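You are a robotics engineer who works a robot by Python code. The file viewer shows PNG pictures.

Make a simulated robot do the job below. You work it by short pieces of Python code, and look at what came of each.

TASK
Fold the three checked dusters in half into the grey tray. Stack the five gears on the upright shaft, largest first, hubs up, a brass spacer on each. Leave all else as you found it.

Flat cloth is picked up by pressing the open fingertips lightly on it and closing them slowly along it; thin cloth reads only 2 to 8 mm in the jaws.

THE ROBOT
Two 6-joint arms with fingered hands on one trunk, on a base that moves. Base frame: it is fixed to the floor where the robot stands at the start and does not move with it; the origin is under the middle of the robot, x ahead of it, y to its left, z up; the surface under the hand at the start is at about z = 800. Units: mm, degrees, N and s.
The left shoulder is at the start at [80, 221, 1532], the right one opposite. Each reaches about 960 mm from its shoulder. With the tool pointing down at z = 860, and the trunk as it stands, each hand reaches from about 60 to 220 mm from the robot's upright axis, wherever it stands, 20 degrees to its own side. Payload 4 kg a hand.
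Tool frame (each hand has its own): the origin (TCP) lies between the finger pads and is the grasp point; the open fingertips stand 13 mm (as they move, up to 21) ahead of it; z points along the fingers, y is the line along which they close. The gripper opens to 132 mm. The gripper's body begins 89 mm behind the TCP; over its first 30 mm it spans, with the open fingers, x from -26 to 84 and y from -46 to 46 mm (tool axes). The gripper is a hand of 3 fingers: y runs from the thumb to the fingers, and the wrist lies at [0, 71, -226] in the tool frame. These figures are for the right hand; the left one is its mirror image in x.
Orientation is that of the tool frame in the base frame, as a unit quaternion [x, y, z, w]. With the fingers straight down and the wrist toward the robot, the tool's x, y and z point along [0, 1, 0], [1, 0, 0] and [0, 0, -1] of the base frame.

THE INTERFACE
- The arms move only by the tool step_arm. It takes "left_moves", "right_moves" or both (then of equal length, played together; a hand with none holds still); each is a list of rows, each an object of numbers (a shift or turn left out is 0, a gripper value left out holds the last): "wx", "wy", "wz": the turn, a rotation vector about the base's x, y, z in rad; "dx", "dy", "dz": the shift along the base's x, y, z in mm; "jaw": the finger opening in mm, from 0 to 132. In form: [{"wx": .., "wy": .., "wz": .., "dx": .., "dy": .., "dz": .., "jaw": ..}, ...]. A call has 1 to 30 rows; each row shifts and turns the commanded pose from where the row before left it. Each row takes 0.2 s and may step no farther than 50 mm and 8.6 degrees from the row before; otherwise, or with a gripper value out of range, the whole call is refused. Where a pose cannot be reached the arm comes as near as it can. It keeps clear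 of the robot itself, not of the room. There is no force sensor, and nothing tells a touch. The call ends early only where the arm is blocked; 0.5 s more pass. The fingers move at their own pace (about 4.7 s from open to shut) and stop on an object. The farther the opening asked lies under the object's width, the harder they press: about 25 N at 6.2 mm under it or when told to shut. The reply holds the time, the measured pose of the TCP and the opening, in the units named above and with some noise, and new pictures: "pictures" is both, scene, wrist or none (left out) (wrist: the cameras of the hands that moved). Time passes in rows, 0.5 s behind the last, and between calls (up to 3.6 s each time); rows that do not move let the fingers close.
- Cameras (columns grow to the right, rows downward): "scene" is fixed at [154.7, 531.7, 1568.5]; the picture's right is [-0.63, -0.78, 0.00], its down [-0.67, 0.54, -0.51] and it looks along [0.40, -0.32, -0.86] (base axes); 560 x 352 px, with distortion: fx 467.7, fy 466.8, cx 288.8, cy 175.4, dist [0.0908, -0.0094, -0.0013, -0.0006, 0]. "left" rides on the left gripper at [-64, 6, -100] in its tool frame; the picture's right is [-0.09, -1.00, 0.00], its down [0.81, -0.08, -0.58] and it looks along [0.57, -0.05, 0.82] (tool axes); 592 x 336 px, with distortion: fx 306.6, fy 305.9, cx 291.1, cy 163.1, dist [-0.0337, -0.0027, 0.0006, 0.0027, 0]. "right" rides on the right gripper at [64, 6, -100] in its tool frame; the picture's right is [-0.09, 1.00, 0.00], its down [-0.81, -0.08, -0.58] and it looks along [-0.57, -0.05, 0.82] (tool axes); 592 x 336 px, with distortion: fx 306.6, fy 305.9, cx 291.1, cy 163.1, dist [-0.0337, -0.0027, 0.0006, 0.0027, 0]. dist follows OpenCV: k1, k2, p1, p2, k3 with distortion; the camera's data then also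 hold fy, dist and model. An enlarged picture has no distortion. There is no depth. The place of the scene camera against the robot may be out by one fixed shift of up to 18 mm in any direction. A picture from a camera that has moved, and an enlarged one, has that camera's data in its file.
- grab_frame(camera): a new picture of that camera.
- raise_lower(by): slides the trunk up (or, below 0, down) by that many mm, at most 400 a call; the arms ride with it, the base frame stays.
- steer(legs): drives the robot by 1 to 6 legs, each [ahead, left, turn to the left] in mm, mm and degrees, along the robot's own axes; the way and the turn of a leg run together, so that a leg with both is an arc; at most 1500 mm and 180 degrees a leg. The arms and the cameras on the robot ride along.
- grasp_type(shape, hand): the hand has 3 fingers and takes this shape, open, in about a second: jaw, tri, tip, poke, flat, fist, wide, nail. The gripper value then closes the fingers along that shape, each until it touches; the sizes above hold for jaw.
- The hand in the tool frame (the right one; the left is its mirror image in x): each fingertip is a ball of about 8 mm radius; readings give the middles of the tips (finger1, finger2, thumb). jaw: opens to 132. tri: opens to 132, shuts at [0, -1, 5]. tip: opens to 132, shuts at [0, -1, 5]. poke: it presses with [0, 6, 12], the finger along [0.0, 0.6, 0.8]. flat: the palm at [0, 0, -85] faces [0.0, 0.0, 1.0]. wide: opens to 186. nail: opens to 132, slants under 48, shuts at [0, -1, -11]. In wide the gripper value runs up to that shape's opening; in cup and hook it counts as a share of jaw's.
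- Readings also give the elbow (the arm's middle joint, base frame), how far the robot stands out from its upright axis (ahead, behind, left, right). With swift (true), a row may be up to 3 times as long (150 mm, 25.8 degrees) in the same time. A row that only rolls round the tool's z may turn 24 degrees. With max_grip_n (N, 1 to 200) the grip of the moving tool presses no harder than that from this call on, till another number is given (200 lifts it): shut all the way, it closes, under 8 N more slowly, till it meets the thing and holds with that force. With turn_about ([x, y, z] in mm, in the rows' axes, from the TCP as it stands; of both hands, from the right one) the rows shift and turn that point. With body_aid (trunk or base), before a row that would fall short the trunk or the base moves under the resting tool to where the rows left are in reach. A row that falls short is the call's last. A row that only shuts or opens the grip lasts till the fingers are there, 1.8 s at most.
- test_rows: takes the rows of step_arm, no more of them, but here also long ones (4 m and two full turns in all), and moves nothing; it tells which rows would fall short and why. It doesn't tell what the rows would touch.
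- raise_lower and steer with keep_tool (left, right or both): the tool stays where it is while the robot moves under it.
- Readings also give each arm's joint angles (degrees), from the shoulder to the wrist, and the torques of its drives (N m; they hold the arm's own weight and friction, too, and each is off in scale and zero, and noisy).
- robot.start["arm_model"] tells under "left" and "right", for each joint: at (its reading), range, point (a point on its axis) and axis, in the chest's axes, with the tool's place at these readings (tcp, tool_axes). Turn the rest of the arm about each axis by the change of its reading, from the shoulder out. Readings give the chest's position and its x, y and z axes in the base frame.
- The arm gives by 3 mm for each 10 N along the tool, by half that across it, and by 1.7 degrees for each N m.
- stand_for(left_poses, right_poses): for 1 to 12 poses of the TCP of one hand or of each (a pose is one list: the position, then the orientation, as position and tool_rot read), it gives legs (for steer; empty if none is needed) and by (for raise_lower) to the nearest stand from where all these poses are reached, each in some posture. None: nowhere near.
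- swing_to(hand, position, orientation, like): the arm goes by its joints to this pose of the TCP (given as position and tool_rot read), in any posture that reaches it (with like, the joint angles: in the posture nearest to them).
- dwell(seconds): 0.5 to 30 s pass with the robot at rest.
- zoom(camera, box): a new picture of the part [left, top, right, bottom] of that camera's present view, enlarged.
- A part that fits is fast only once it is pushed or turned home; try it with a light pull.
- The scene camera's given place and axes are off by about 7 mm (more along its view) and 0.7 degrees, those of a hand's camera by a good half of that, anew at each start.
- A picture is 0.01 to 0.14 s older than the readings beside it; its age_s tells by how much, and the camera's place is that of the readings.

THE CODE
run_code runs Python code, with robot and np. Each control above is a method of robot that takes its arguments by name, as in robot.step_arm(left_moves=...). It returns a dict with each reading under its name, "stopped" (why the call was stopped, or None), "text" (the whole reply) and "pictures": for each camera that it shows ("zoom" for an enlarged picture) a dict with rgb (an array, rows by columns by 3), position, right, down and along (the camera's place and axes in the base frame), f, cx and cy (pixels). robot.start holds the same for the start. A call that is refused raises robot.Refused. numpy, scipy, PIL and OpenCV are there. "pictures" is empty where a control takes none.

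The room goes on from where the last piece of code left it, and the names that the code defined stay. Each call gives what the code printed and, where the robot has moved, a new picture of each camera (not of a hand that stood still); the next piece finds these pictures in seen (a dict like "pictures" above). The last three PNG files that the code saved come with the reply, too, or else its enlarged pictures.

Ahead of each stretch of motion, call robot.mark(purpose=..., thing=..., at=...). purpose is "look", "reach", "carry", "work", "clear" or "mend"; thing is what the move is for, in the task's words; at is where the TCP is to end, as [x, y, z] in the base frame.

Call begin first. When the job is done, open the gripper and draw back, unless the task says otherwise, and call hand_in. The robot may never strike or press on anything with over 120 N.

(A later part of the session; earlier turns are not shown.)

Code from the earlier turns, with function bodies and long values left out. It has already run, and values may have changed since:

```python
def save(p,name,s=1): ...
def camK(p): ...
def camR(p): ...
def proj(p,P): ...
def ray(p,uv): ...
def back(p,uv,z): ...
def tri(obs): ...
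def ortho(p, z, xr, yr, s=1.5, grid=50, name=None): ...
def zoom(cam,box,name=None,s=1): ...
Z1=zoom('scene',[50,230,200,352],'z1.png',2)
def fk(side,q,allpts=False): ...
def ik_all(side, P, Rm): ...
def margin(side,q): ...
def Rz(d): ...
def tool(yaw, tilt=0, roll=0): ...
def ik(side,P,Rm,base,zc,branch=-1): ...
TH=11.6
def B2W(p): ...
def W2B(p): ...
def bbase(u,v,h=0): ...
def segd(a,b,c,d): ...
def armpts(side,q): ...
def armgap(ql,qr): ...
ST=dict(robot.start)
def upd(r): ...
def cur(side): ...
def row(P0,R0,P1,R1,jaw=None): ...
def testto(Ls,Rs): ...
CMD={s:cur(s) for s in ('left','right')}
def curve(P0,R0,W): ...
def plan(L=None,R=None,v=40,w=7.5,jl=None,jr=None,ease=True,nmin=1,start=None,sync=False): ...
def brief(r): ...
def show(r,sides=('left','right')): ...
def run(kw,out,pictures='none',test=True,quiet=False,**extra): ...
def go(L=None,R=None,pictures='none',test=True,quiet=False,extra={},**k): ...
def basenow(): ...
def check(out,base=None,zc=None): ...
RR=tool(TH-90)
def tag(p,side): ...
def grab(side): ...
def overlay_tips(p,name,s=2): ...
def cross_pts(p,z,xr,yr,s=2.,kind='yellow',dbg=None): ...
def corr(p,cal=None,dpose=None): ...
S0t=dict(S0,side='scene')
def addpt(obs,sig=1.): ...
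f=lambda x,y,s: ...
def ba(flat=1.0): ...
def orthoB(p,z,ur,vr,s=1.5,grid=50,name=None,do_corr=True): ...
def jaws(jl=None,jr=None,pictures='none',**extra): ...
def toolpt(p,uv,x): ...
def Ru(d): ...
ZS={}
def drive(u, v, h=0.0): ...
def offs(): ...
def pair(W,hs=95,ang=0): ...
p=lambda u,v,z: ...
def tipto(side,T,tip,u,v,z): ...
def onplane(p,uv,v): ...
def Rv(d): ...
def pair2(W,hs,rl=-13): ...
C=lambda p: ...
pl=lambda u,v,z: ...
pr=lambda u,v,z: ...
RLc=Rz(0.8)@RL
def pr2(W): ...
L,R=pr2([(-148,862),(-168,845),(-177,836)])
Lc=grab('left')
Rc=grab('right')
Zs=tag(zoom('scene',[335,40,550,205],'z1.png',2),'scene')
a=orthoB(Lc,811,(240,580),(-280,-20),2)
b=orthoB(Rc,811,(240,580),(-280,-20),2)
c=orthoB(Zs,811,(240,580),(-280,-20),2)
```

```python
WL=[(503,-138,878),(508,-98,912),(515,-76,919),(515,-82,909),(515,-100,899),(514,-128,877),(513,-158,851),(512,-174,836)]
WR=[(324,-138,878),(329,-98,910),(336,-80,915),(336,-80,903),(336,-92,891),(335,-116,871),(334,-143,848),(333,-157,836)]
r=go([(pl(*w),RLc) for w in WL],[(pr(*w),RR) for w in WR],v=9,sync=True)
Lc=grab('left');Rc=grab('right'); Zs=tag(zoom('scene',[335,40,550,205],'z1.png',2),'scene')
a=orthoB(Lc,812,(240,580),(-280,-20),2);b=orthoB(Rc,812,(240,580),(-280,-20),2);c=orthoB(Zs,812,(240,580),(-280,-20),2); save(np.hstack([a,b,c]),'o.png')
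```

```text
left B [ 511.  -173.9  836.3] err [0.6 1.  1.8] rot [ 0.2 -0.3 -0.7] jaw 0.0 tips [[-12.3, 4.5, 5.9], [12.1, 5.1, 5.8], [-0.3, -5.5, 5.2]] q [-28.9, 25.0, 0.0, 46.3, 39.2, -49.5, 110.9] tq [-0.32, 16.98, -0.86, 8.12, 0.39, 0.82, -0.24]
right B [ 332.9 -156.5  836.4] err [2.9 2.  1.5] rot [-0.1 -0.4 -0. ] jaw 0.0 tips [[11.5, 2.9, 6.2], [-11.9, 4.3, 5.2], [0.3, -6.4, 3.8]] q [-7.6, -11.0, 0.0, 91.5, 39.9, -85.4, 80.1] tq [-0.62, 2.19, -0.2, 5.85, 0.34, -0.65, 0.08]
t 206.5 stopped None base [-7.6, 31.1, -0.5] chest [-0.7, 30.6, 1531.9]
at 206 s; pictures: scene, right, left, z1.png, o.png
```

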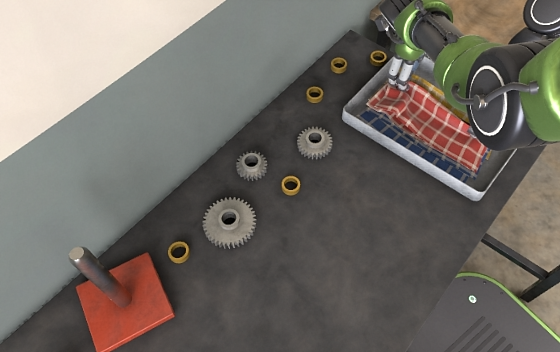

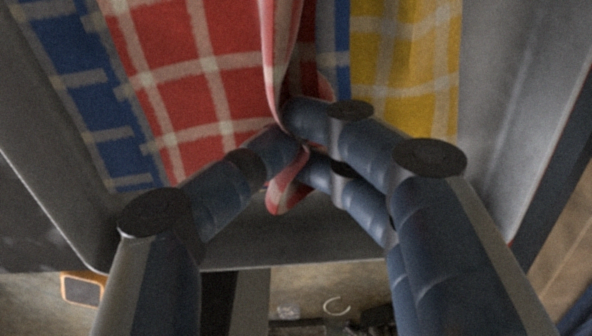

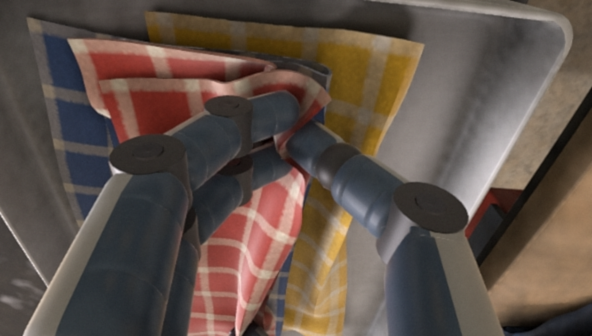

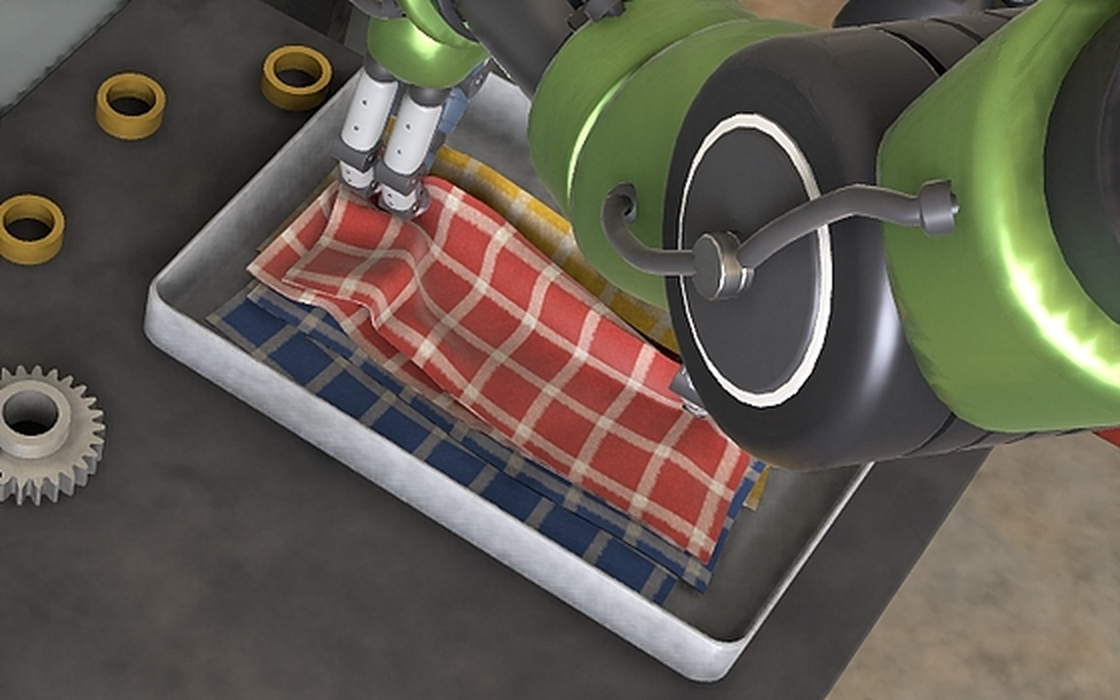

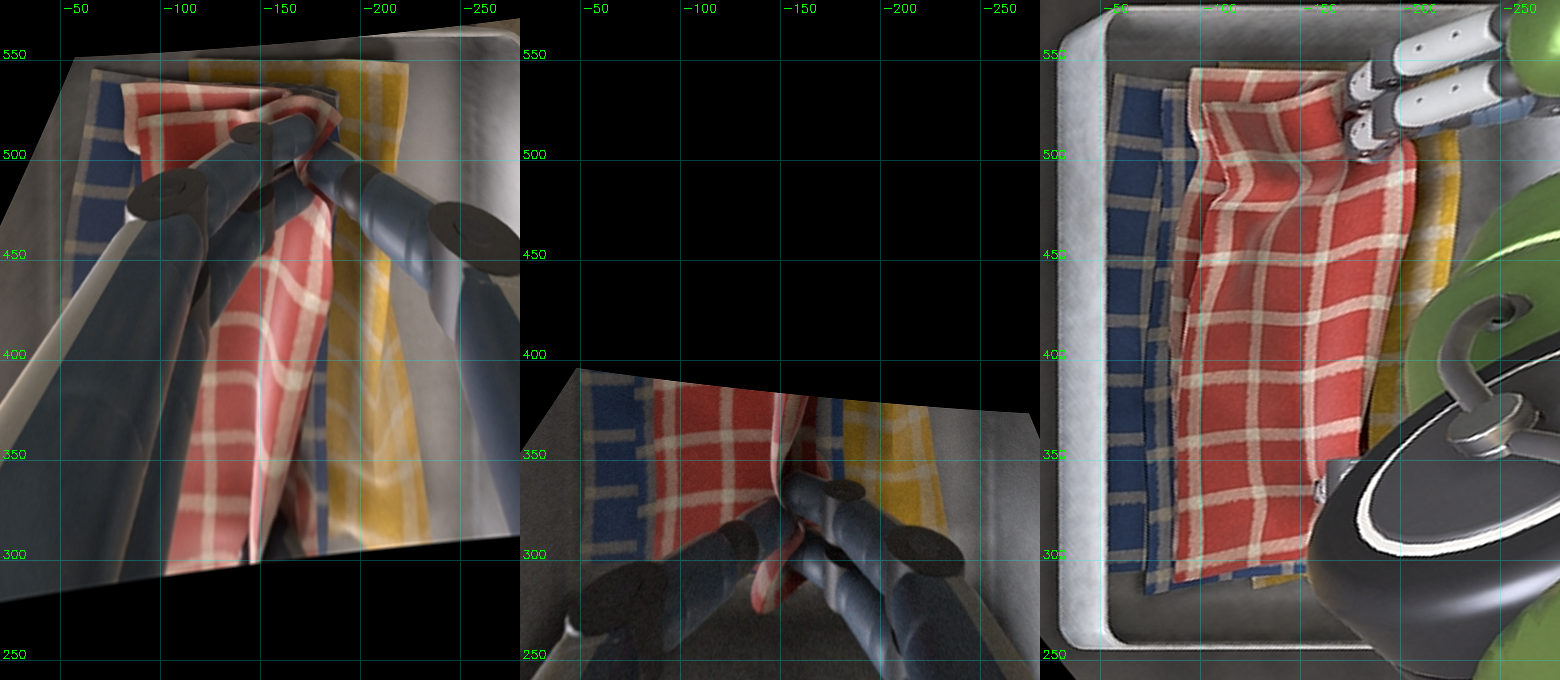

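```python
zoom('scene',[445,120,505,180],'z1.png',2); zoom('right',[200,0,400,230],'r.png',2); zoom('left',[40,20,360,200],'l.png',2);
```

```text
at 206 s; pictures: z1.png, r.png, l.png
```

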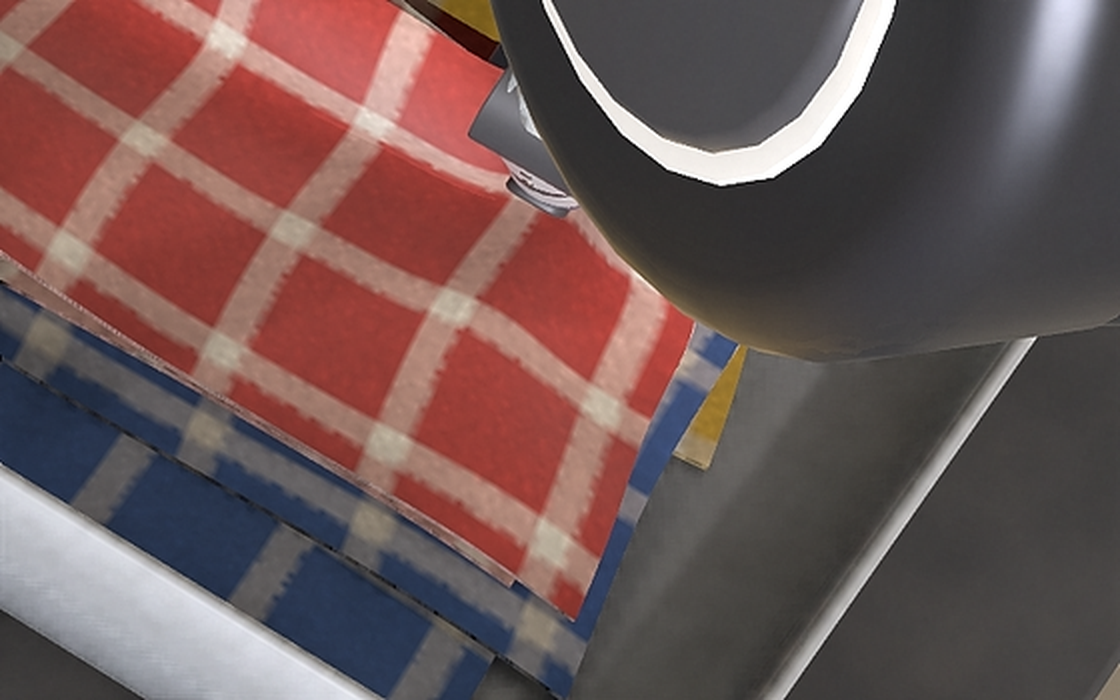

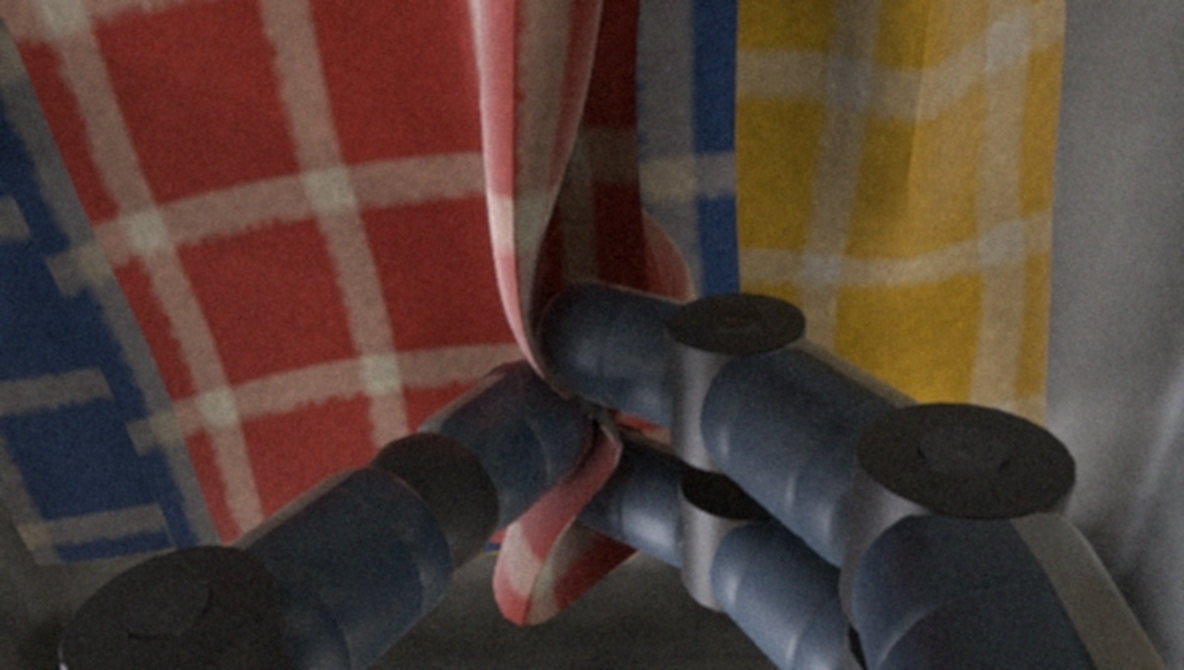

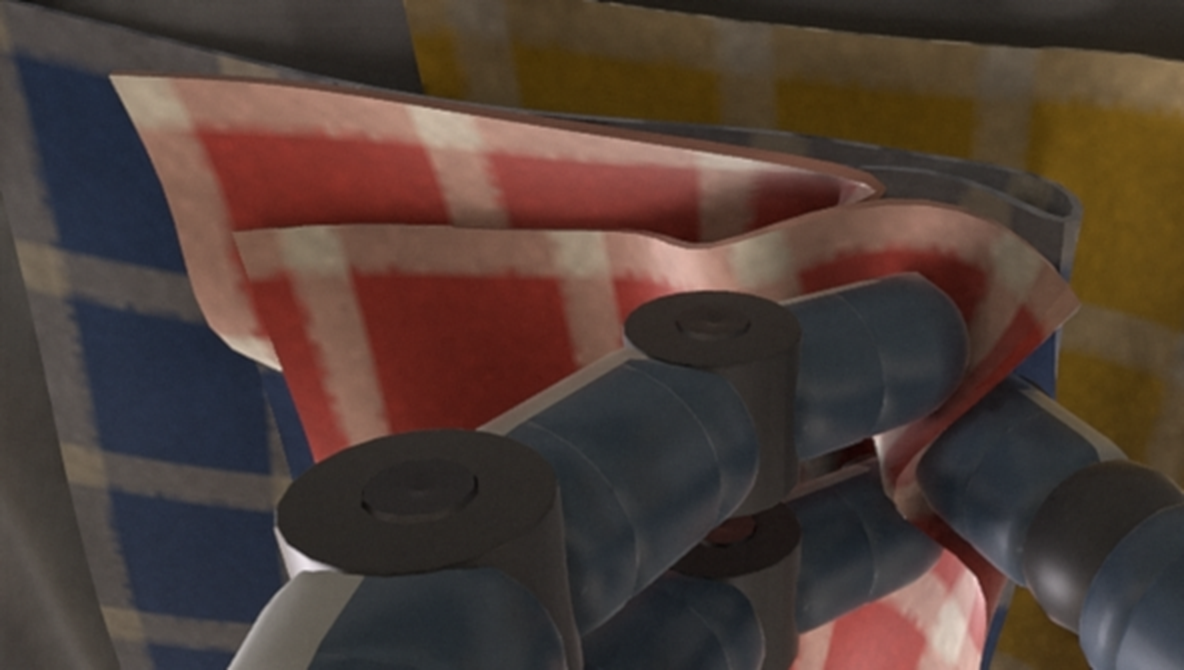

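```python
WL=[(512,-141,879),(512,-158,865),(512,-176,847),(512,-184,837)]
WR=[(333,-132,879),(333,-147,865),(333,-165,847),(333,-173,837)]
r=go([(pl(*w),RLc) for w in WL],[(pr(*w),RR) for w in WR],v=8,sync=True)
Lc=grab('left');Rc=grab('right'); Zs=tag(zoom('scene',[335,40,550,205],'z1.png',2),'scene')
a=orthoB(Lc,812,(240,580),(-280,-20),2);b=orthoB(Rc,812,(240,580),(-280,-20),2);c=orthoB(Zs,812,(240,580),(-280,-20),2); save(np.hstack([a,b,c]),'o.png')
```

```text
left B [ 511.4 -184.   836.9] err [1.1 1.  1.4] rot [ 0.2 -0.3 -0.7] jaw 0.0 tips [[-12.3, 4.5, 5.9], [12.1, 5.1, 5.8], [-0.3, -5.5, 5.2]] q [-29.7, 26.7, 0.0, 43.8, 39.4, -48.3, 110.9] tq [-0.8, 16.84, -0.49, 8.16, 0.36, 0.54, -0.08]
right B [ 332.9 -172.8  837.5] err [2.9 1.8 1.6] rot [-0.1 -0.2 -0. ] jaw 0.0 tips [[11.5, 2.9, 6.2], [-11.9, 4.3, 5.2], [0.3, -6.4, 3.8]] q [-4.5, -10.8, 0.0, 91.5, 39.5, -87.6, 77.9] tq [-0.99, 2.36, -0.26, 5.86, 0.38, -0.36, 0.05]
t 213.7 stopped None base [-7.6, 31.1, -0.5] chest [-0.4, 30.4, 1531.9]
at 214 s; pictures: scene, right, left, z1.png, o.png
```

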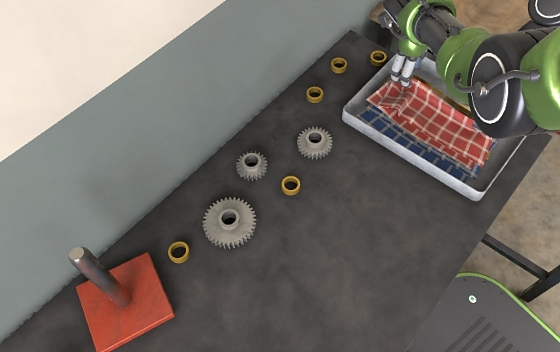

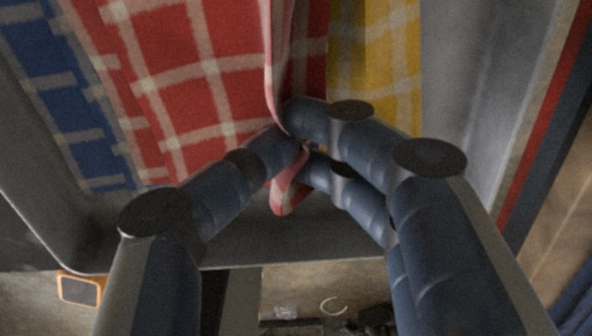

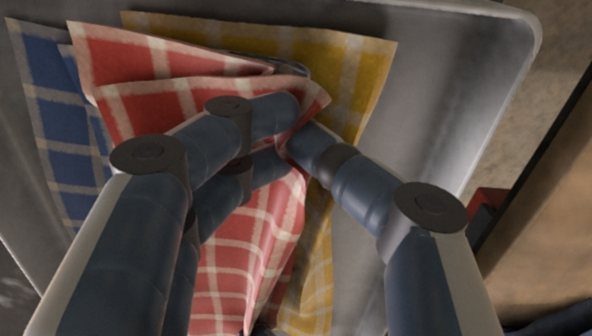

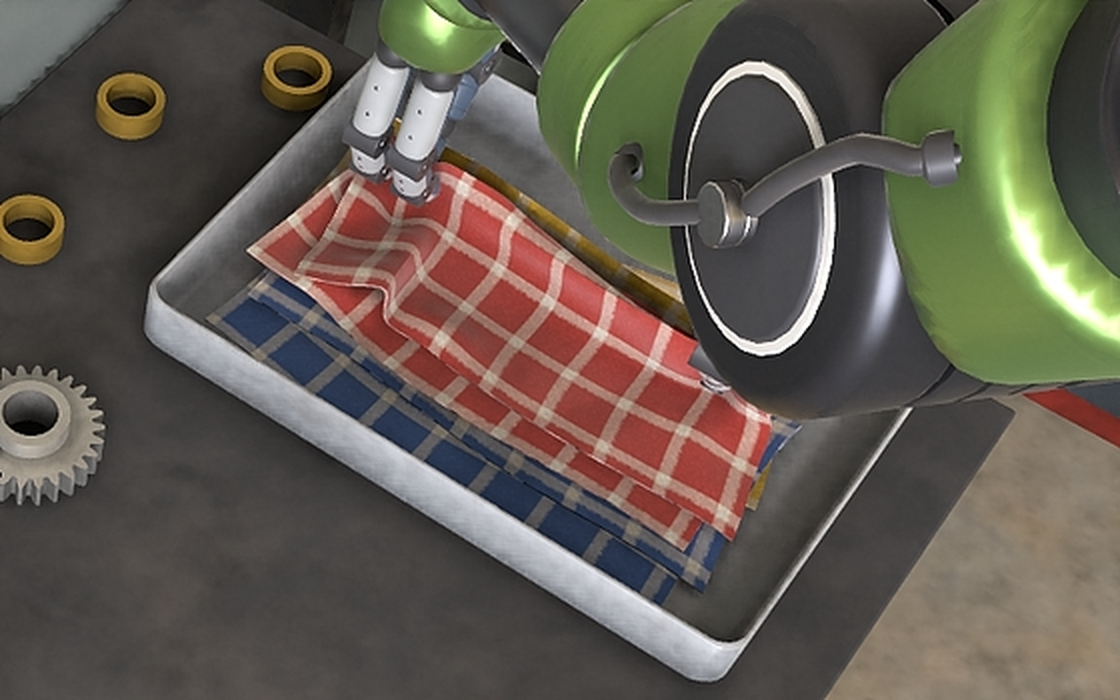

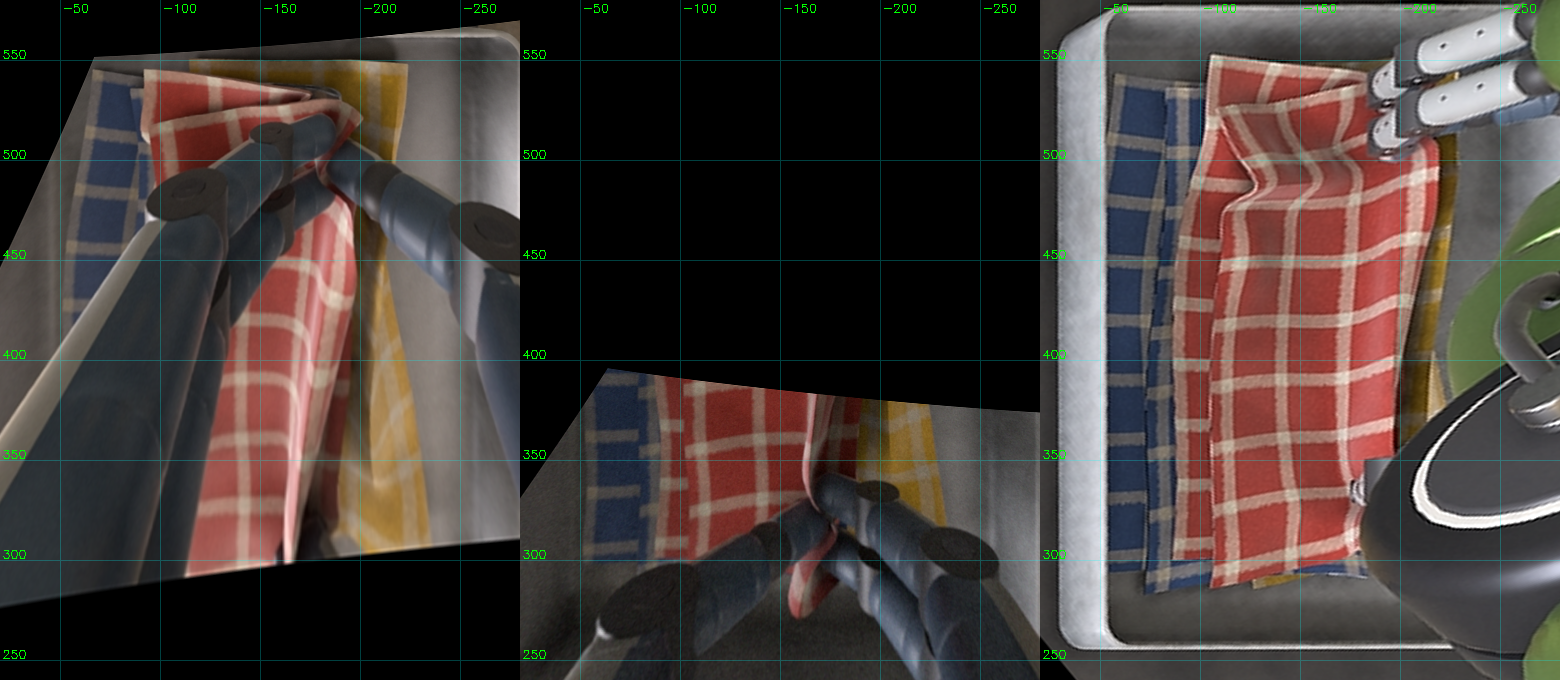

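```python
r=go([(pl(523,-184,836),RLc)],[(pr(344,-173,836),RR)],v=5)
robot.mark(purpose='clear',thing='red checked duster',at=[float(x) for x in B2W([510,-160,905])])
r=jaws([30],[30])
if min(ST['left_grip_width'],ST['right_grip_width'])>20:
    WL=[(523,-194,841),(520,-214,852),(515,-205,882),(505,-150,908)]
    WR=[(344,-183,841),(342,-207,851),(338,-200,882),(330,-150,908)]
    r=go([(pl(*w),RLc) for w in WL[:3]]+[(pl(*WL[3]),Rv(-10)@RLc)],[(pr(*w),RR) for w in WR],v=14,sync=True,jl=lambda t:30 if t<.6 else 58,jr=lambda t:30 if t<.6 else 58)
Lc=grab('left');Rc=grab('right'); Zs=tag(zoom('scene',[335,40,550,205],'z1.png',2),'scene')
a=orthoB(Lc,812,(240,580),(-280,-20),2);b=orthoB(Rc,812,(240,580),(-280,-20),2);c=orthoB(Zs,812,(240,580),(-280,-20),2); save(np.hstack([a,b,c]),'o.png')
```

```text
left B [ 522.7 -184.   836.1] err [1.3 1.  1.6] rot [ 0.  -0.2 -0.7] jaw 0.0 tips [[-12.3, 4.5, 5.9], [12.1, 5.1, 5.8], [-0.3, -5.5, 5.2]] q [-28.9, 29.0, 0.0, 39.7, 40.7, -47.4, 108.6] tq [-0.04, 17.51, -0.25, 7.99, 0.41, 0.65, -0.14]
right B [ 344.1 -172.9  836.3] err [3.1 1.6 1.4] rot [-0.1 -0.4 -0. ] jaw 0.0 tips [[11.5, 2.9, 6.2], [-11.9, 4.3, 5.2], [0.3, -6.4, 3.8]] q [-4.7, -9.1, 0.0, 89.8, 39.5, -87.4, 78.0] tq [-1.38, 3.11, 0.13, 5.9, 0.41, -0.41, 0.08]
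t 214.9 stopped None base [-7.6, 31.1, -0.5] chest [-0.2, 30.4, 1531.9]
left B [ 523.1 -183.9  836. ] err [1.7 1.1 1.5] rot [ 0.  -0.3 -0.7] jaw 30.3 tips [[-12.6, 22.9, 4.6], [11.3, 22.4, 5.5], [0.0, -24.1, 3.7]] q [-28.9, 29.1, 0.0, 39.6, 40.7, -47.3, 108.5] tq [-0.75, 15.35, -0.15, 7.94, 0.52, 0.18, 0.07]
right B [ 343.7 -172.8  836.2] err [2.7 1.6 1.3] rot [-0.1 -0.2 -0. ] jaw 32.0 tips [[11.9, 23.0, 4.5], [-12.0, 24.4, 4.5], [0.2, -25.1, 4.2]] q [-4.8, -9.1, 0.0, 89.8, 39.5, -87.4, 78.0] tq [-0.61, 3.2, -0.41, 6.38, 0.33, -0.12, -0.05]
t 215.8 stopped None base [-7.6, 31.1, -0.5] chest [-0.3, 30.4, 1531.9]
left B [ 504.9 -149.2  907.8] err [1.4 1.9 1.3] rot [-0.1 -0.4 -0.8] jaw 57.1 tips [[-11.2, 36.7, 5.0], [12.3, 35.8, 4.4], [-0.3, -37.6, 4.3]] q [-30.2, 11.6, 0.0, 77.7, 27.2, -56.8, 120.3] tq [-0.5, 11.88, -0.31, 9.04, 0.33, 0.54, -0.05]
right B [ 329.9 -150.2  908.2] err [3.1 1.3 1.3] rot [-0.2 -0.3 -0. ] jaw 57.5 tips [[11.7, 37.1, 4.9], [-11.4, 36.8, 5.7], [0.6, -38.2, 3.3]] q [-8.8, -13.3, 0.0, 105.7, 39.8, -93.9, 88.6] tq [-0.71, 2.09, -0.07, 6.87, 0.45, 0.05, -0.12]
t 218.9 stopped None base [-7.6, 31.1, -0.5] chest [-1.0, 30.7, 1531.9]
at 219 s; pictures: scene, right, left, z1.png, o.png
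```

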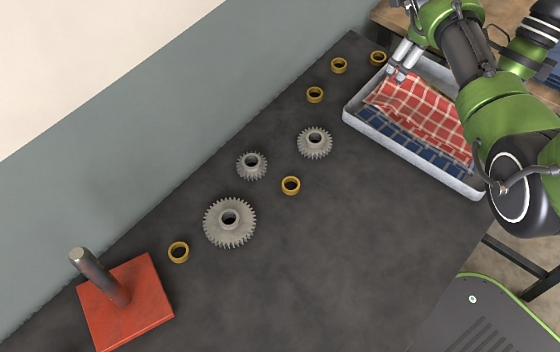

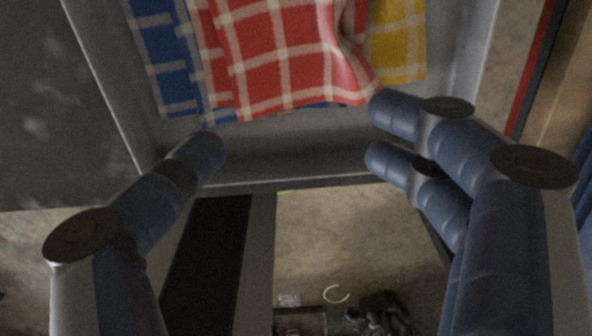

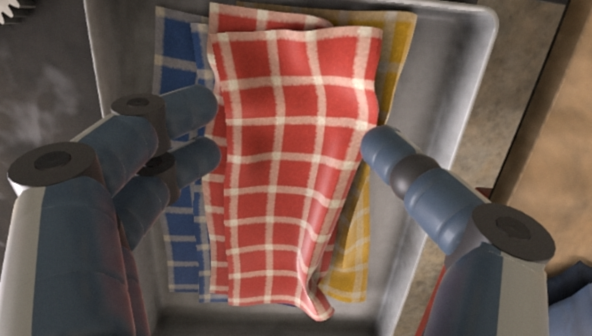

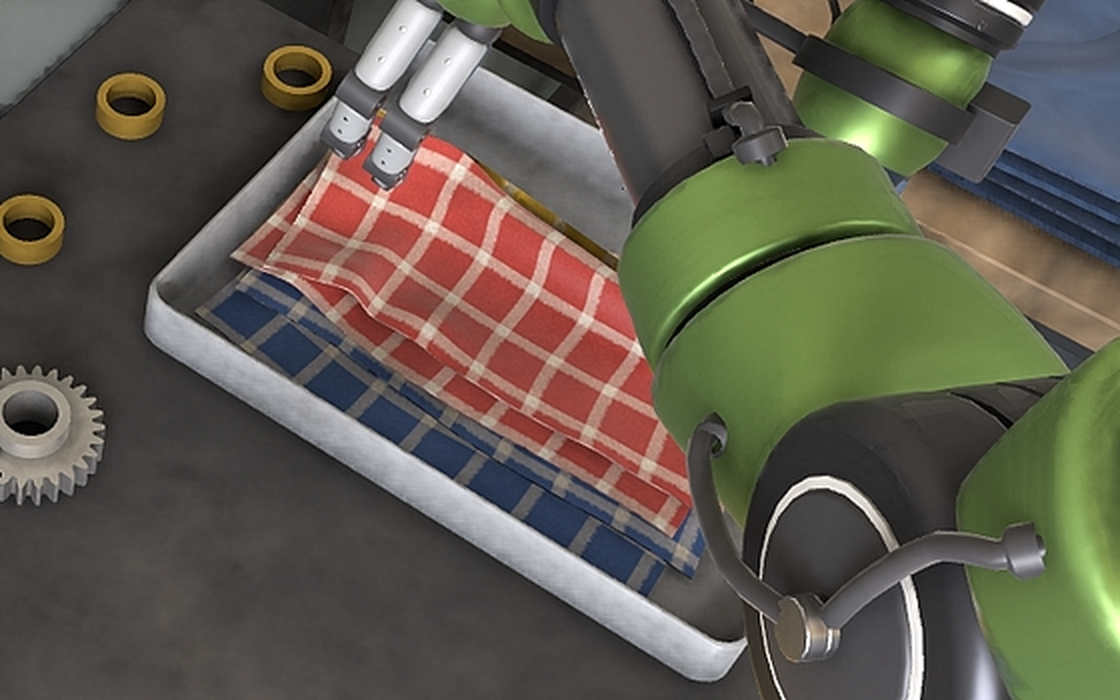

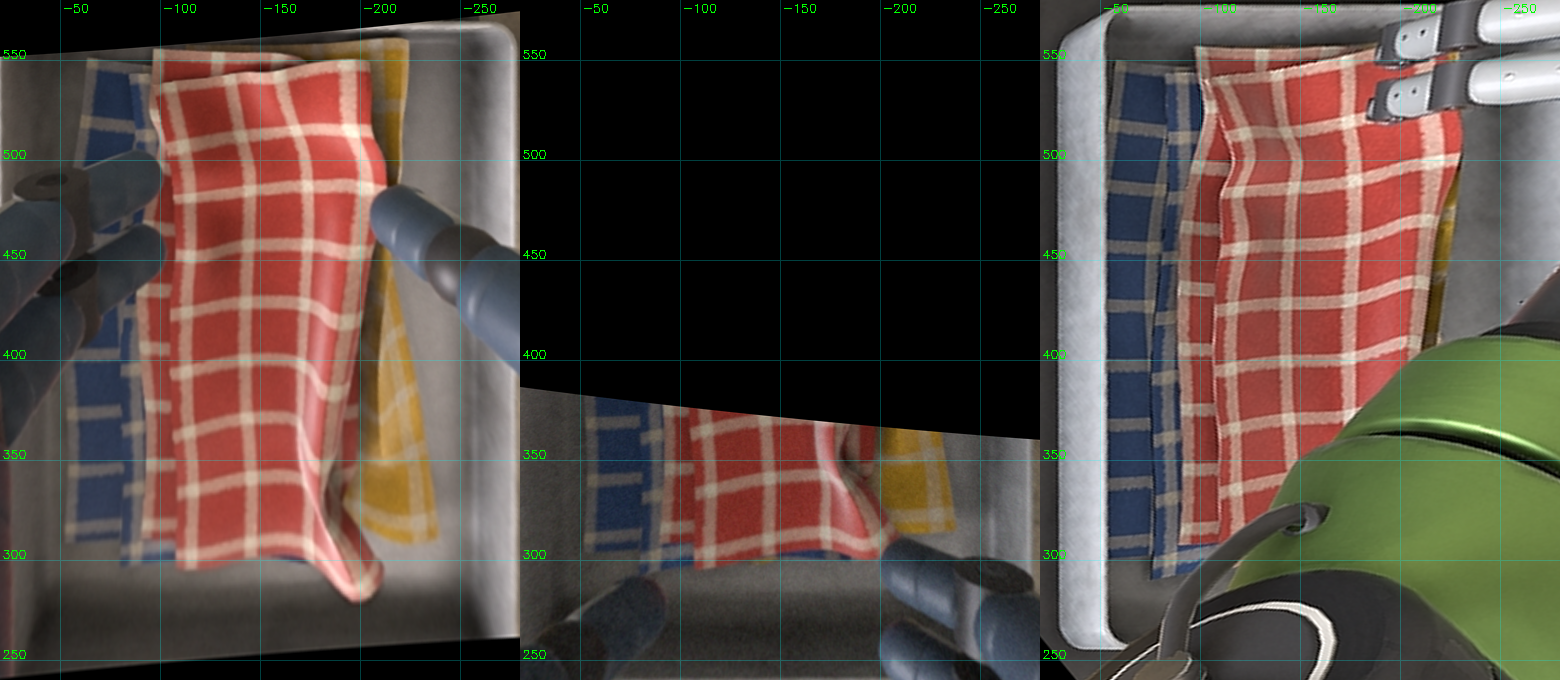

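```python
items={'A':(578,284),'B':(569,48),'C':(629,168),'S1':(612,381),'S2':(543,154),'S3':(648,-52),'S4':(660,-152),'S5':(604,-226),'D':(583,755),'E':(630,660)}
SH=np.array([612,497])
res=[]
for u0 in (0,30):
 for v0 in (220,260,300,340,380):
  for h in (-11.6,0,8):
   for zc in (1300,1350,1400,1450,1500):
    base=bbase(u0,v0,h); m=[]
    def mg(side,P,yaw):
        q=ik(side,B2W(P),tool(TH+yaw),base,zc); return -99 if q is None else min(margin(side,q),q[3]-15)
    mr=min([mg('right',[*items[k],814],112) for k in ('S3','S4','S5','B','C','S2','A')]+[mg('right',[*SH,z],112) for z in (1045,930)])
    ml1=min([mg('left',[*items[k],814],125) for k in ('D','E')]+[mg('left',[*SH,z],125) for z in (1045,930)])
    ml2=min([mg('left',[*items[k],814],-112) for k in ('D','E')]+[mg('left',[*SH,z],-112) for z in (1045,930)])
    res.append((round(min(mr,max(ml1,ml2))),round(mr),round(ml1),round(ml2),u0,v0,h,zc))
res.sort(reverse=True)
for x in res[:14]: print(x)
save(ZS['shaft'],'z1.png',2); save(ZS['big'],'l.png',2); save(ZS['small'],'r.png',2)
```

```text
(3, 3, 22, 12, 30, 340, 8, 1500)
(3, 3, 6, -7, 0, 380, -11.6, 1350)
(2, 2, 18, 5, 30, 340, 0, 1450)
(2, 2, 14, 2, 0, 340, 0, 1400)
(2, 2, 10, -4, 30, 380, -11.6, 1400)
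(1, 1, 23, 10, 0, 340, 8, 1450)
(1, 1, 1, -7, 30, 340, -11.6, 1350)
(0, 0, 25, 8, 0, 380, 8, 1450)
(0, 0, 20, 3, 30, 380, 0, 1450)
(0, 0, 0, -11, 0, 380, -11.6, 1300)
(-1, -1, 18, 9, 30, 300, 8, 1450)
(-1, -1, 16, 1, 0, 380, 0, 1400)
(-1, -1, 15, 6, 0, 300, 8, 1400)
(-2, -2, 3, -9, 30, 380, -11.6, 1350)
at 219 s; pictures: z1.png, l.png, r.png
```

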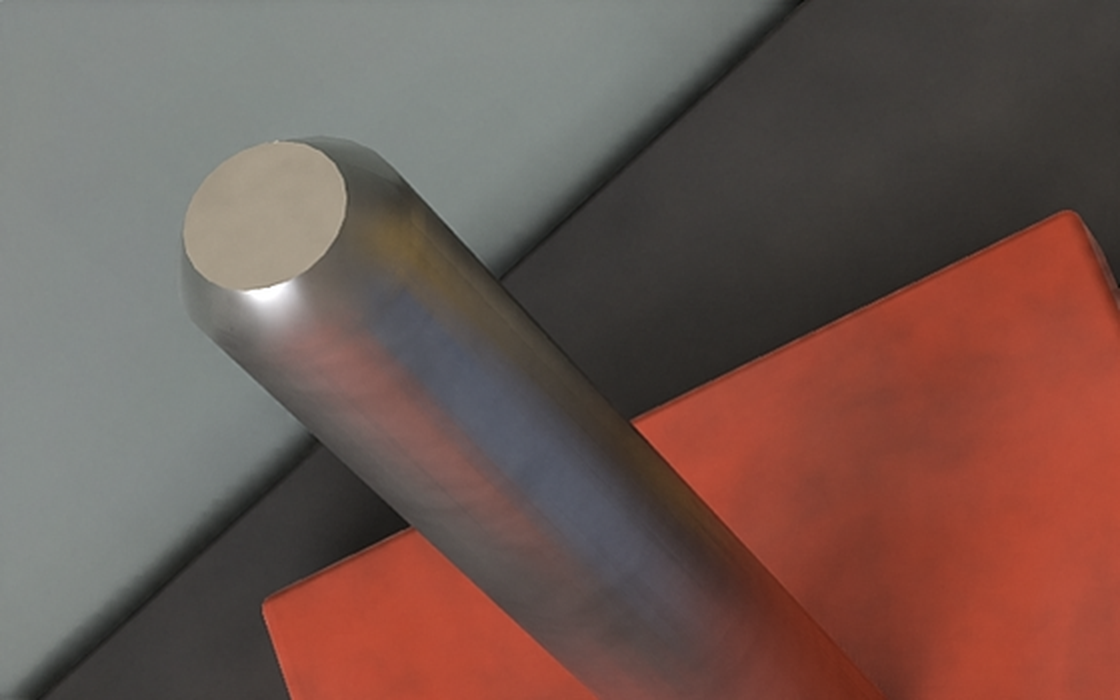

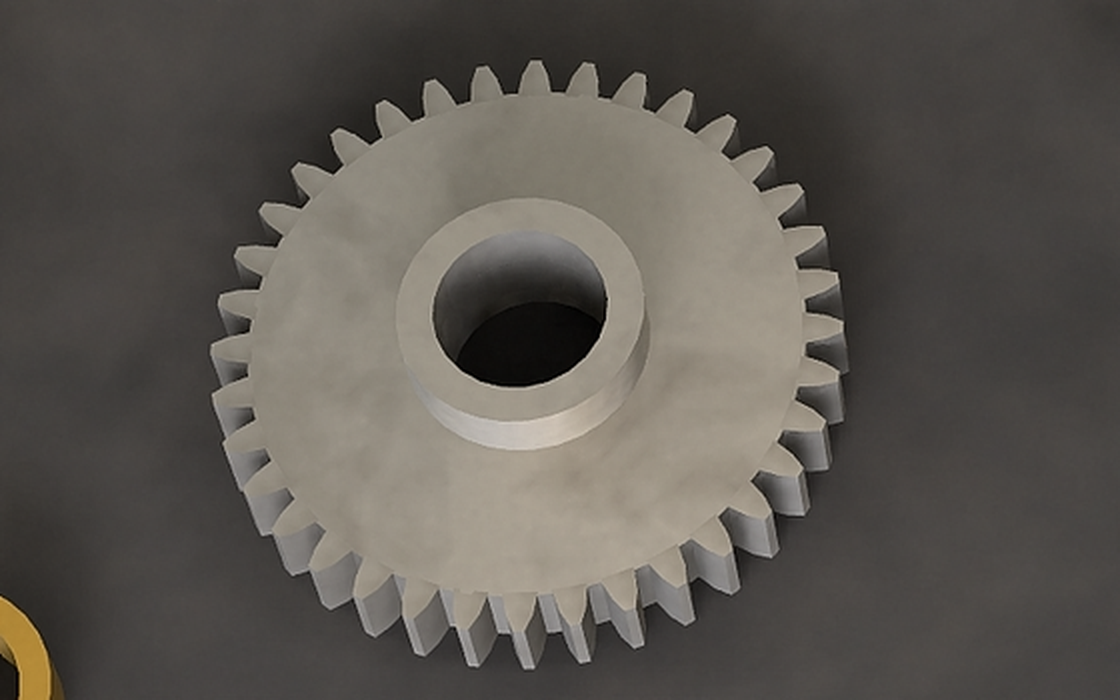

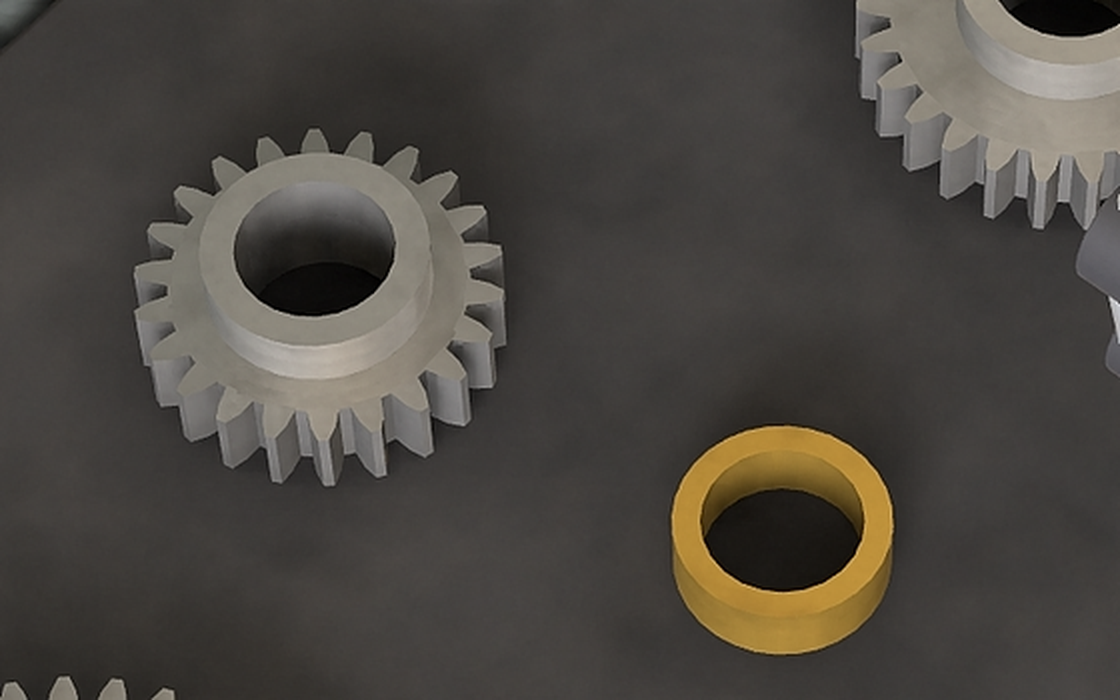

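```python
def circ(p,pts,z,s=2):
    X=W2B(back(corr(p),[f(x,y,s) for x,y in pts],z))[:,:2]
    A=np.c_[2*X,np.ones(len(X))]; c=np.linalg.lstsq(A,(X**2).sum(1),rcond=None)[0]; r=np.sqrt(c[2]+c[:2]@c[:2])
    return c[:2],round(2*r,1),np.round(np.linalg.norm(X-c[:2],axis=1)-r,1).std()
def height(p,top,bot,zb,s=2):
    q=corr(p); B=back(q,[f(*bot,s)],zb)[0]; d=ray(q,f(*top,s))[0]; o=q['position']; t=((B-o)[:2]@d[:2])/(d[:2]@d[:2]); return round(o[2]+t*d[2]-zb,1)
g=ZS['big']; sm=ZS['small']
print('face',height(g,(526,628),(529,669),799.5),'hub',height(g,(520,421),(522,450),813),'spacer',height(sm,(783,613),(783,655),799.5),'small face',height(sm,(325,441),(329,486),799.5),'hub',height(sm,(314,346),(316,380),813))
print('A tips',circ(g,[(536,60),(844,328),(526,628),(210,350),(335,130),(768,147),(764,512),(280,534)],813))
print('A bore',circ(g,[(520,231),(607,305),(520,387),(433,310),(458,252),(583,253),(583,363),(458,364)],823),'hub',circ(g,[(520,198),(644,305),(520,421),(396,310)],823))
print('C tips',circ(sm,[(315,129),(503,252),(325,441),(135,270),(178,188),(454,175),(464,380),(180,393)],813),'bore',circ(sm,[(315,181),(395,248),(315,317),(234,250)],823))
print('S2',circ(sm,[(783,425),(893,520),(783,613),(671,520)],811.5),circ(sm,[(783,451),(864,520),(783,591),(701,521)],811.5))
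Z1t=dict(Z1,side='scene')
base_c=circ(Z1t,[(593,395),(585,423),(565,440),(542,443),(520,430),(590,378)],811.5); print('shaft foot',base_c,'plate',height(Z1t,(826,482),(836,494),799.5))
for z in (1000,1010,1020): print(z,circ(ZS['shaft'],[(285,141),(346,198),(245,290),(184,238),(215,165),(325,257),(330,158),(200,272)],z))
```

```text
face 14.7 hub 9.8 spacer 13.7 small face 14.1 hub 10.3
A tips (array([578.8, 284.5]), np.float64(95.7), np.float64(0.223606797749979))
A bore (array([578.5, 284.7]), np.float64(26.3), np.float64(0.3391164991562634)) hub (array([578.5, 284.7]), np.float64(37.3), np.float64(0.0))
C tips (array([629. , 169.1]), np.float64(60.8), np.float64(0.15000000000000002)) bore (array([629.2, 169. ]), np.float64(26.2), np.float64(0.1))
S2 (array([542.9, 154.4]), np.float64(35.1), np.float64(0.2)) (array([542.6, 154.7]), np.float64(25.9), np.float64(0.0))
shaft foot (array([610.3, 495.7]), np.float64(22.7), np.float64(0.22669117514559073)) plate 12.9
1000 (array([618.6, 495.1]), np.float64(17.7), np.float64(0.17320508075688773))
1010 (array([612.4, 495.2]), np.float64(17.4), np.float64(0.17320508075688773))
1020 (array([606.1, 495.2]), np.float64(17.1), np.float64(0.17320508075688773))
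at 219 s; pictures: none, as the robot has not moved
```

```python
def mg(side,P,yaw,base,zc,roll=0):
    q=ik(side,B2W(P),tool(TH+yaw,0,roll),base,zc); return -99 if q is None else int(min(margin(side,q),q[3]-10))
for (u0,v0,h,zc) in [(20,300,-11.6,1400),(20,300,0,1450),(20,240,-11.6,1450)]:
    base=bbase(u0,v0,h); print('STAND',u0,v0,h,zc)
    yaws=[-170,-150,-130,-112,-90,-70,70,90,112,130,150,170]; print('      ',yaws)
    for side,ks in (('right',['S5','S4','S3','B','S2','C','A','S1']),('left',['B','S2','C','A','S1','E','D'])):
        for k in ks: print(side,k,[mg(side,[*items[k],814],y,base,zc) for y in yaws])
        for z in (1045,930): print(side,'shaft',z,[mg(side,[*SH,z],y,base,zc) for y in yaws])
```

```text
STAND 20 300 -11.6 1400
       [-170, -150, -130, -112, -90, -70, 70, 90, 112, 130, 150, 170]
right S5 [43, 35, 20, -99, -99, -99, 15, 32, 42, 24, -5, 18]
right S4 [36, 28, -99, -99, -99, -99, -99, -99, 29, 36, 7, 7]
right S3 [22, 47, 41, 30, -99, -99, 11, 31, 43, 43, 18, -6]
right B [8, 33, 40, 29, 17, 7, 9, 19, 32, 42, 28, 2]
right S2 [-7, 18, 41, 35, 23, 12, 2, 12, 24, 34, 41, 18]
right C [-7, 20, 44, 42, 31, 22, 8, 22, 32, 41, 44, 19]
right A [9, 2, 29, 47, 35, 25, 11, 15, 23, 33, 43, 34]
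right S1 [21, -6, 23, 36, 23, -99, -99, -99, -99, -99, 25, 36]
right shaft 1045 [21, 0, 5, 24, 31, 24, -99, -99, -99, 14, 26, 33]
right shaft 930 [27, 2, 8, 31, 24, -99, -99, -99, -99, -99, -99, 27]
left B [36, 23, -99, -99, -99, -99, 33, 42, 23, -2, 16, 42]
left S2 [41, 30, 19, 10, 2, -2, 31, 42, 27, 4, 6, 32]
left C [49, 39, 29, 23, -99, -99, 33, 44, 37, 14, -1, 25]
left A [37, 36, 24, 14, 3, -4, 20, 32, 43, 23, -3, 14]
left S1 [23, 43, 31, 20, 8, 0, 13, 24, 37, 36, 13, -2]
left E [3, 8, 33, 41, 28, 17, 1, 9, 20, 31, 42, 28]
left D [18, -7, 18, 39, 35, 23, -3, 3, 14, 23, 35, 41]
left shaft 1045 [0, 14, 8, 0, -10, -20, -20, -9, 0, 8, 14, 0]
left shaft 930 [3, 23, 23, 13, 1, -9, -9, 1, 14, 23, 22, 2]
STAND 20 300 0 1450
       [-170, -150, -130, -112, -90, -70, 70, 90, 112, 130, 150, 170]
right S5 [42, 33, 18, -99, -99, -99, 21, 34, 43, 22, -6, 25]
right S4 [38, 30, 12, -99, -99, -99, -99, 18, 33, 36, 5, 12]
right S3 [27, 50, 43, 34, 17, -99, 23, 36, 46, 44, 18, -2]
right B [12, 39, 43, 32, 20, 10, 13, 24, 37, 48, 29, 1]
right S2 [-7, 22, 46, 40, 26, 15, 6, 15, 28, 39, 45, 21]
right C [-7, 22, 47, 45, 33, 23, 17, 24, 34, 44, 46, 21]
right A [12, 2, 31, 51, 39, 28, 10, 16, 25, 35, 47, 39]
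right S1 [25, -7, 23, 41, 32, 15, -99, -99, -99, 14, 31, 40]
right shaft 1045 [23, 2, 3, 22, 31, 22, -99, -99, 8, 14, 23, 31]
right shaft 930 [30, 4, 6, 29, 38, 25, -99, -99, -99, -99, 26, 38]
left B [-99, -99, -99, -99, -99, -99, -99, -99, -99, -99, -99, -99]
left S2 [44, 35, 21, -99, -99, -99, 35, 44, 35, 8, 7, 36]
left C [14, -99, -99, -99, -99, -99, -99, -99, 21, 21, -1, 26]
left A [43, 46, 34, 25, 17, 14, 31, 42, 49, 27, -2, 16]
left S1 [29, 52, 40, 30, 20, 14, 25, 35, 48, 41, 14, 0]
left E [0, 15, 42, 49, 36, 27, -99, 24, 33, 42, 53, 28]
left D [16, -1, 28, 49, 42, 31, 10, 18, 26, 35, 46, 42]
left shaft 1045 [3, 21, 16, 7, -3, -14, -11, 0, 10, 18, 17, -1]
left shaft 930 [7, 29, 30, 21, 8, -1, 1, 11, 24, 33, 23, 0]
STAND 20 240 -11.6 1450
       [-170, -150, -130, -112, -90, -70, 70, 90, 112, 130, 150, 170]
right S5 [41, 33, 20, -99, -99, -99, -99, 25, 37, 34, 3, 13]
right S4 [31, 21, -99, -99, -99, -99, -99, -99, 13, 27, 19, 0]
right S3 [17, 40, 32, 19, -99, -99, -99, -99, 28, 37, 30, 0]
right B [0, 29, 51, 40, 28, 18, 15, 23, 35, 46, 40, 14]
right S2 [2, 12, 39, 47, 34, 23, 10, 17, 28, 38, 50, 30]
right C [1, 15, 41, 34, 19, -99, -99, -99, -99, 26, 37, 32]
right A [20, -4, 27, 41, 31, 13, -99, -99, -99, 19, 33, 42]
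right S1 [-99, -99, -99, -99, -99, -99, -99, -99, -99, -99, -99, -99]
right shaft 1045 [25, 6, 3, 26, -99, -99, -99, -99, -99, -99, -99, -99]
right shaft 930 [-99, -99, -99, -99, -99, -99, -99, -99, -99, -99, -99, -99]
left B [41, 31, 14, -99, -99, -99, 34, 43, 31, 4, 12, 40]
left S2 [49, 37, 26, 17, 8, 2, 32, 44, 37, 13, 0, 29]
left C [47, 46, 36, 27, -99, -99, 35, 45, 46, 23, -6, 21]
left A [34, 46, 33, 23, 11, 3, 21, 33, 46, 34, 7, 6]
left S1 [17, 43, 41, 31, 18, 9, 15, 26, 39, 49, 25, -3]
left E [13, 1, 30, 51, 40, 30, 15, 18, 27, 36, 47, 40]
left D [29, 0, 14, 38, 47, 36, -99, 16, 23, 31, 41, 53]
left shaft 1045 [-5, 13, 17, 9, -1, -12, -19, -8, 3, 11, 20, 7]
left shaft 930 [-4, 18, 33, 24, 11, 0, -6, 3, 16, 26, 33, 11]
at 219 s; pictures: none, as the robot has not moved
```

```python
print('wall',W2B(back(corr(S0t),[(0,343.5),(150,210),(300,74)],799.5)), W2B(back(corr(ZS['shaft']),[f(800,3,2),f(520,265,2),f(40,685,2)],799.5)))
res=[]
for u0 in (20,50):
 for v0 in (260,300,340,380):
  for h in (-11.6,-5,0,6):
   for zc in (1420,1460,1500,1532):
    base=bbase(u0,v0,h)
    a=min([mg('right',[*items[k],814],112,base,zc,-6 if 0 else 0) for k in ('S3','S4')]+[mg('right',[*items[k],814],125,base,zc) for k in ('S5','B','C','S2')]+[mg('right',[*items['A'],814],120,base,zc)])
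    b=max(min(mg('right',[*SH,z],y,base,zc) for z in (1050,925)) for y in (140,150,160,170))
    c=min(mg('left',[*items[k],814],-112,base,zc) for k in ('D','E','S1'))
    d=max(min(mg('left',[*SH,z],y,base,zc) for z in (1050,925)) for y in (-120,-135,-150))
    res.append((min(a,b,c,d),a,b,c,d,u0,v0,h,zc))
res.sort(reverse=True)
for x in res[:12]: print(x)
print([x for x in res if x[-1]==1532][:4])
```

```text
wall [[710.3 656.2 799.5]
 [711.4 358.3 799.5]
 [712.3 -82.2 799.5]] [[709.5 420.7 799.5]
 [708.6 474.7 799.5]
 [710.6 558.7 799.5]]
(25, 31, 31, 37, 25, 50, 260, 6, 1500)
(25, 27, 30, 30, 25, 50, 300, 6, 1500)
(24, 27, 33, 35, 24, 50, 300, 0, 1500)
(23, 27, 29, 33, 23, 20, 300, 6, 1460)
(23, 23, 27, 24, 24, 20, 340, 6, 1460)
(22, 29, 32, 32, 22, 20, 300, 0, 1460)
(22, 28, 31, 36, 22, 20, 260, 6, 1460)
(22, 23, 25, 31, 22, 50, 300, 6, 1460)
(21, 27, 28, 29, 21, 50, 300, 0, 1460)
(21, 23, 27, 28, 21, 50, 340, 0, 1460)
(21, 21, 30, 32, 23, 20, 340, 0, 1460)
(20, 30, 31, 27, 20, 50, 300, -5, 1460)
[(17, 28, 17, 23, 29, 50, 260, 6, 1532), (8, 21, 34, 8, 27, 50, 300, 6, 1532), (-99, 15, -99, 33, 28, 50, 260, 0, 1532), (-99, -99, 38, -99, 31, 20, 380, 0, 1532)]
at 219 s; pictures: none, as the robot has not moved
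```

```python
def basenow():
    c=np.array(ST['chest position']); ax=np.array(ST['chest axes'][0]); h=np.degrees(np.arctan2(ax[1],ax[0])); b=c-Rz(h)@np.array([4.4,0,0])
    return (b[0],b[1],h),c[2]
def resync(z=(1.5,1.1)):
    for s,dz in zip(('left','right'),z):
        P,R=cur(s); CMD[s]=(P.copy(),R.copy())
robot.mark(purpose='reach',thing='gears',at=[float(x) for x in B2W([480,680,950])])
r=drive(50,290,14.6)
r=upd(robot.raise_lower(by=-42)); resync(); show(r); print(basenow(), W2B([*basenow()[0][:2],0]))
```

```text
left B [587.  242.1 907.9] err [-2.4 -1.1  1.4] rot [ 0.2 -0.3 -0.4] jaw 57.5 tips [[-11.2, 36.7, 5.0], [12.1, 37.0, 5.7], [-0.3, -37.6, 4.3]] q [-30.2, 11.6, 0.0, 77.8, 27.2, -56.7, 120.4] tq [0.37, 11.96, -0.55, 8.38, 0.4, 0.39, 0.02]
right B [418.3 196.  908. ] err [-0.4 -1.6  1.1] rot [ 0.2 -0.2  0.3] jaw 57.5 tips [[11.7, 37.1, 4.9], [-11.4, 36.8, 5.7], [0.6, -38.2, 3.3]] q [-8.8, -13.3, 0.0, 105.7, 39.9, -93.8, 88.7] tq [-1.13, 2.75, -0.24, 6.94, 0.46, -0.06, -0.02]
t 220.9 stopped None base [-4.3, 295.7, 14.3] chest [-0.5, 288.7, 1531.9]
base in bench axes [ 55.2 290.5   0. ] 14.3
left B [587.1 245.8 866.5] err [0. 0. 0.] rot [0. 0. 0.] jaw 57.5 tips [[-11.2, 36.7, 5.0], [12.1, 37.0, 5.7], [-0.3, -37.6, 4.3]] q [-30.3, 11.5, 0.0, 78.0, 27.1, -56.9, 120.5] tq [-0.76, 12.37, -0.44, 8.35, 0.54, 0.54, -0.04]
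right B [418.5 199.4 867.2] err [0. 0. 0.] rot [0. 0. 0.] jaw 57.5 tips [[11.7, 37.1, 4.9], [-11.4, 36.8, 5.7], [0.6, -38.2, 3.3]] q [-8.8, -13.3, 0.0, 105.9, 39.9, -94.0, 88.7] tq [-0.4, 2.14, -0.35, 6.52, 0.38, 0.07, -0.12]
t 222.0 stopped None base [-4.7, 294.8, 14.5] chest [-1.2, 294.7, 1489.8]
((np.float64(-5.461068552104066), np.float64(293.60305205489516), np.float64(14.436469428133034)), np.float64(1489.8)) [ 53.7 288.7   0. ]
at 222 s; pictures: scene, right, left
```

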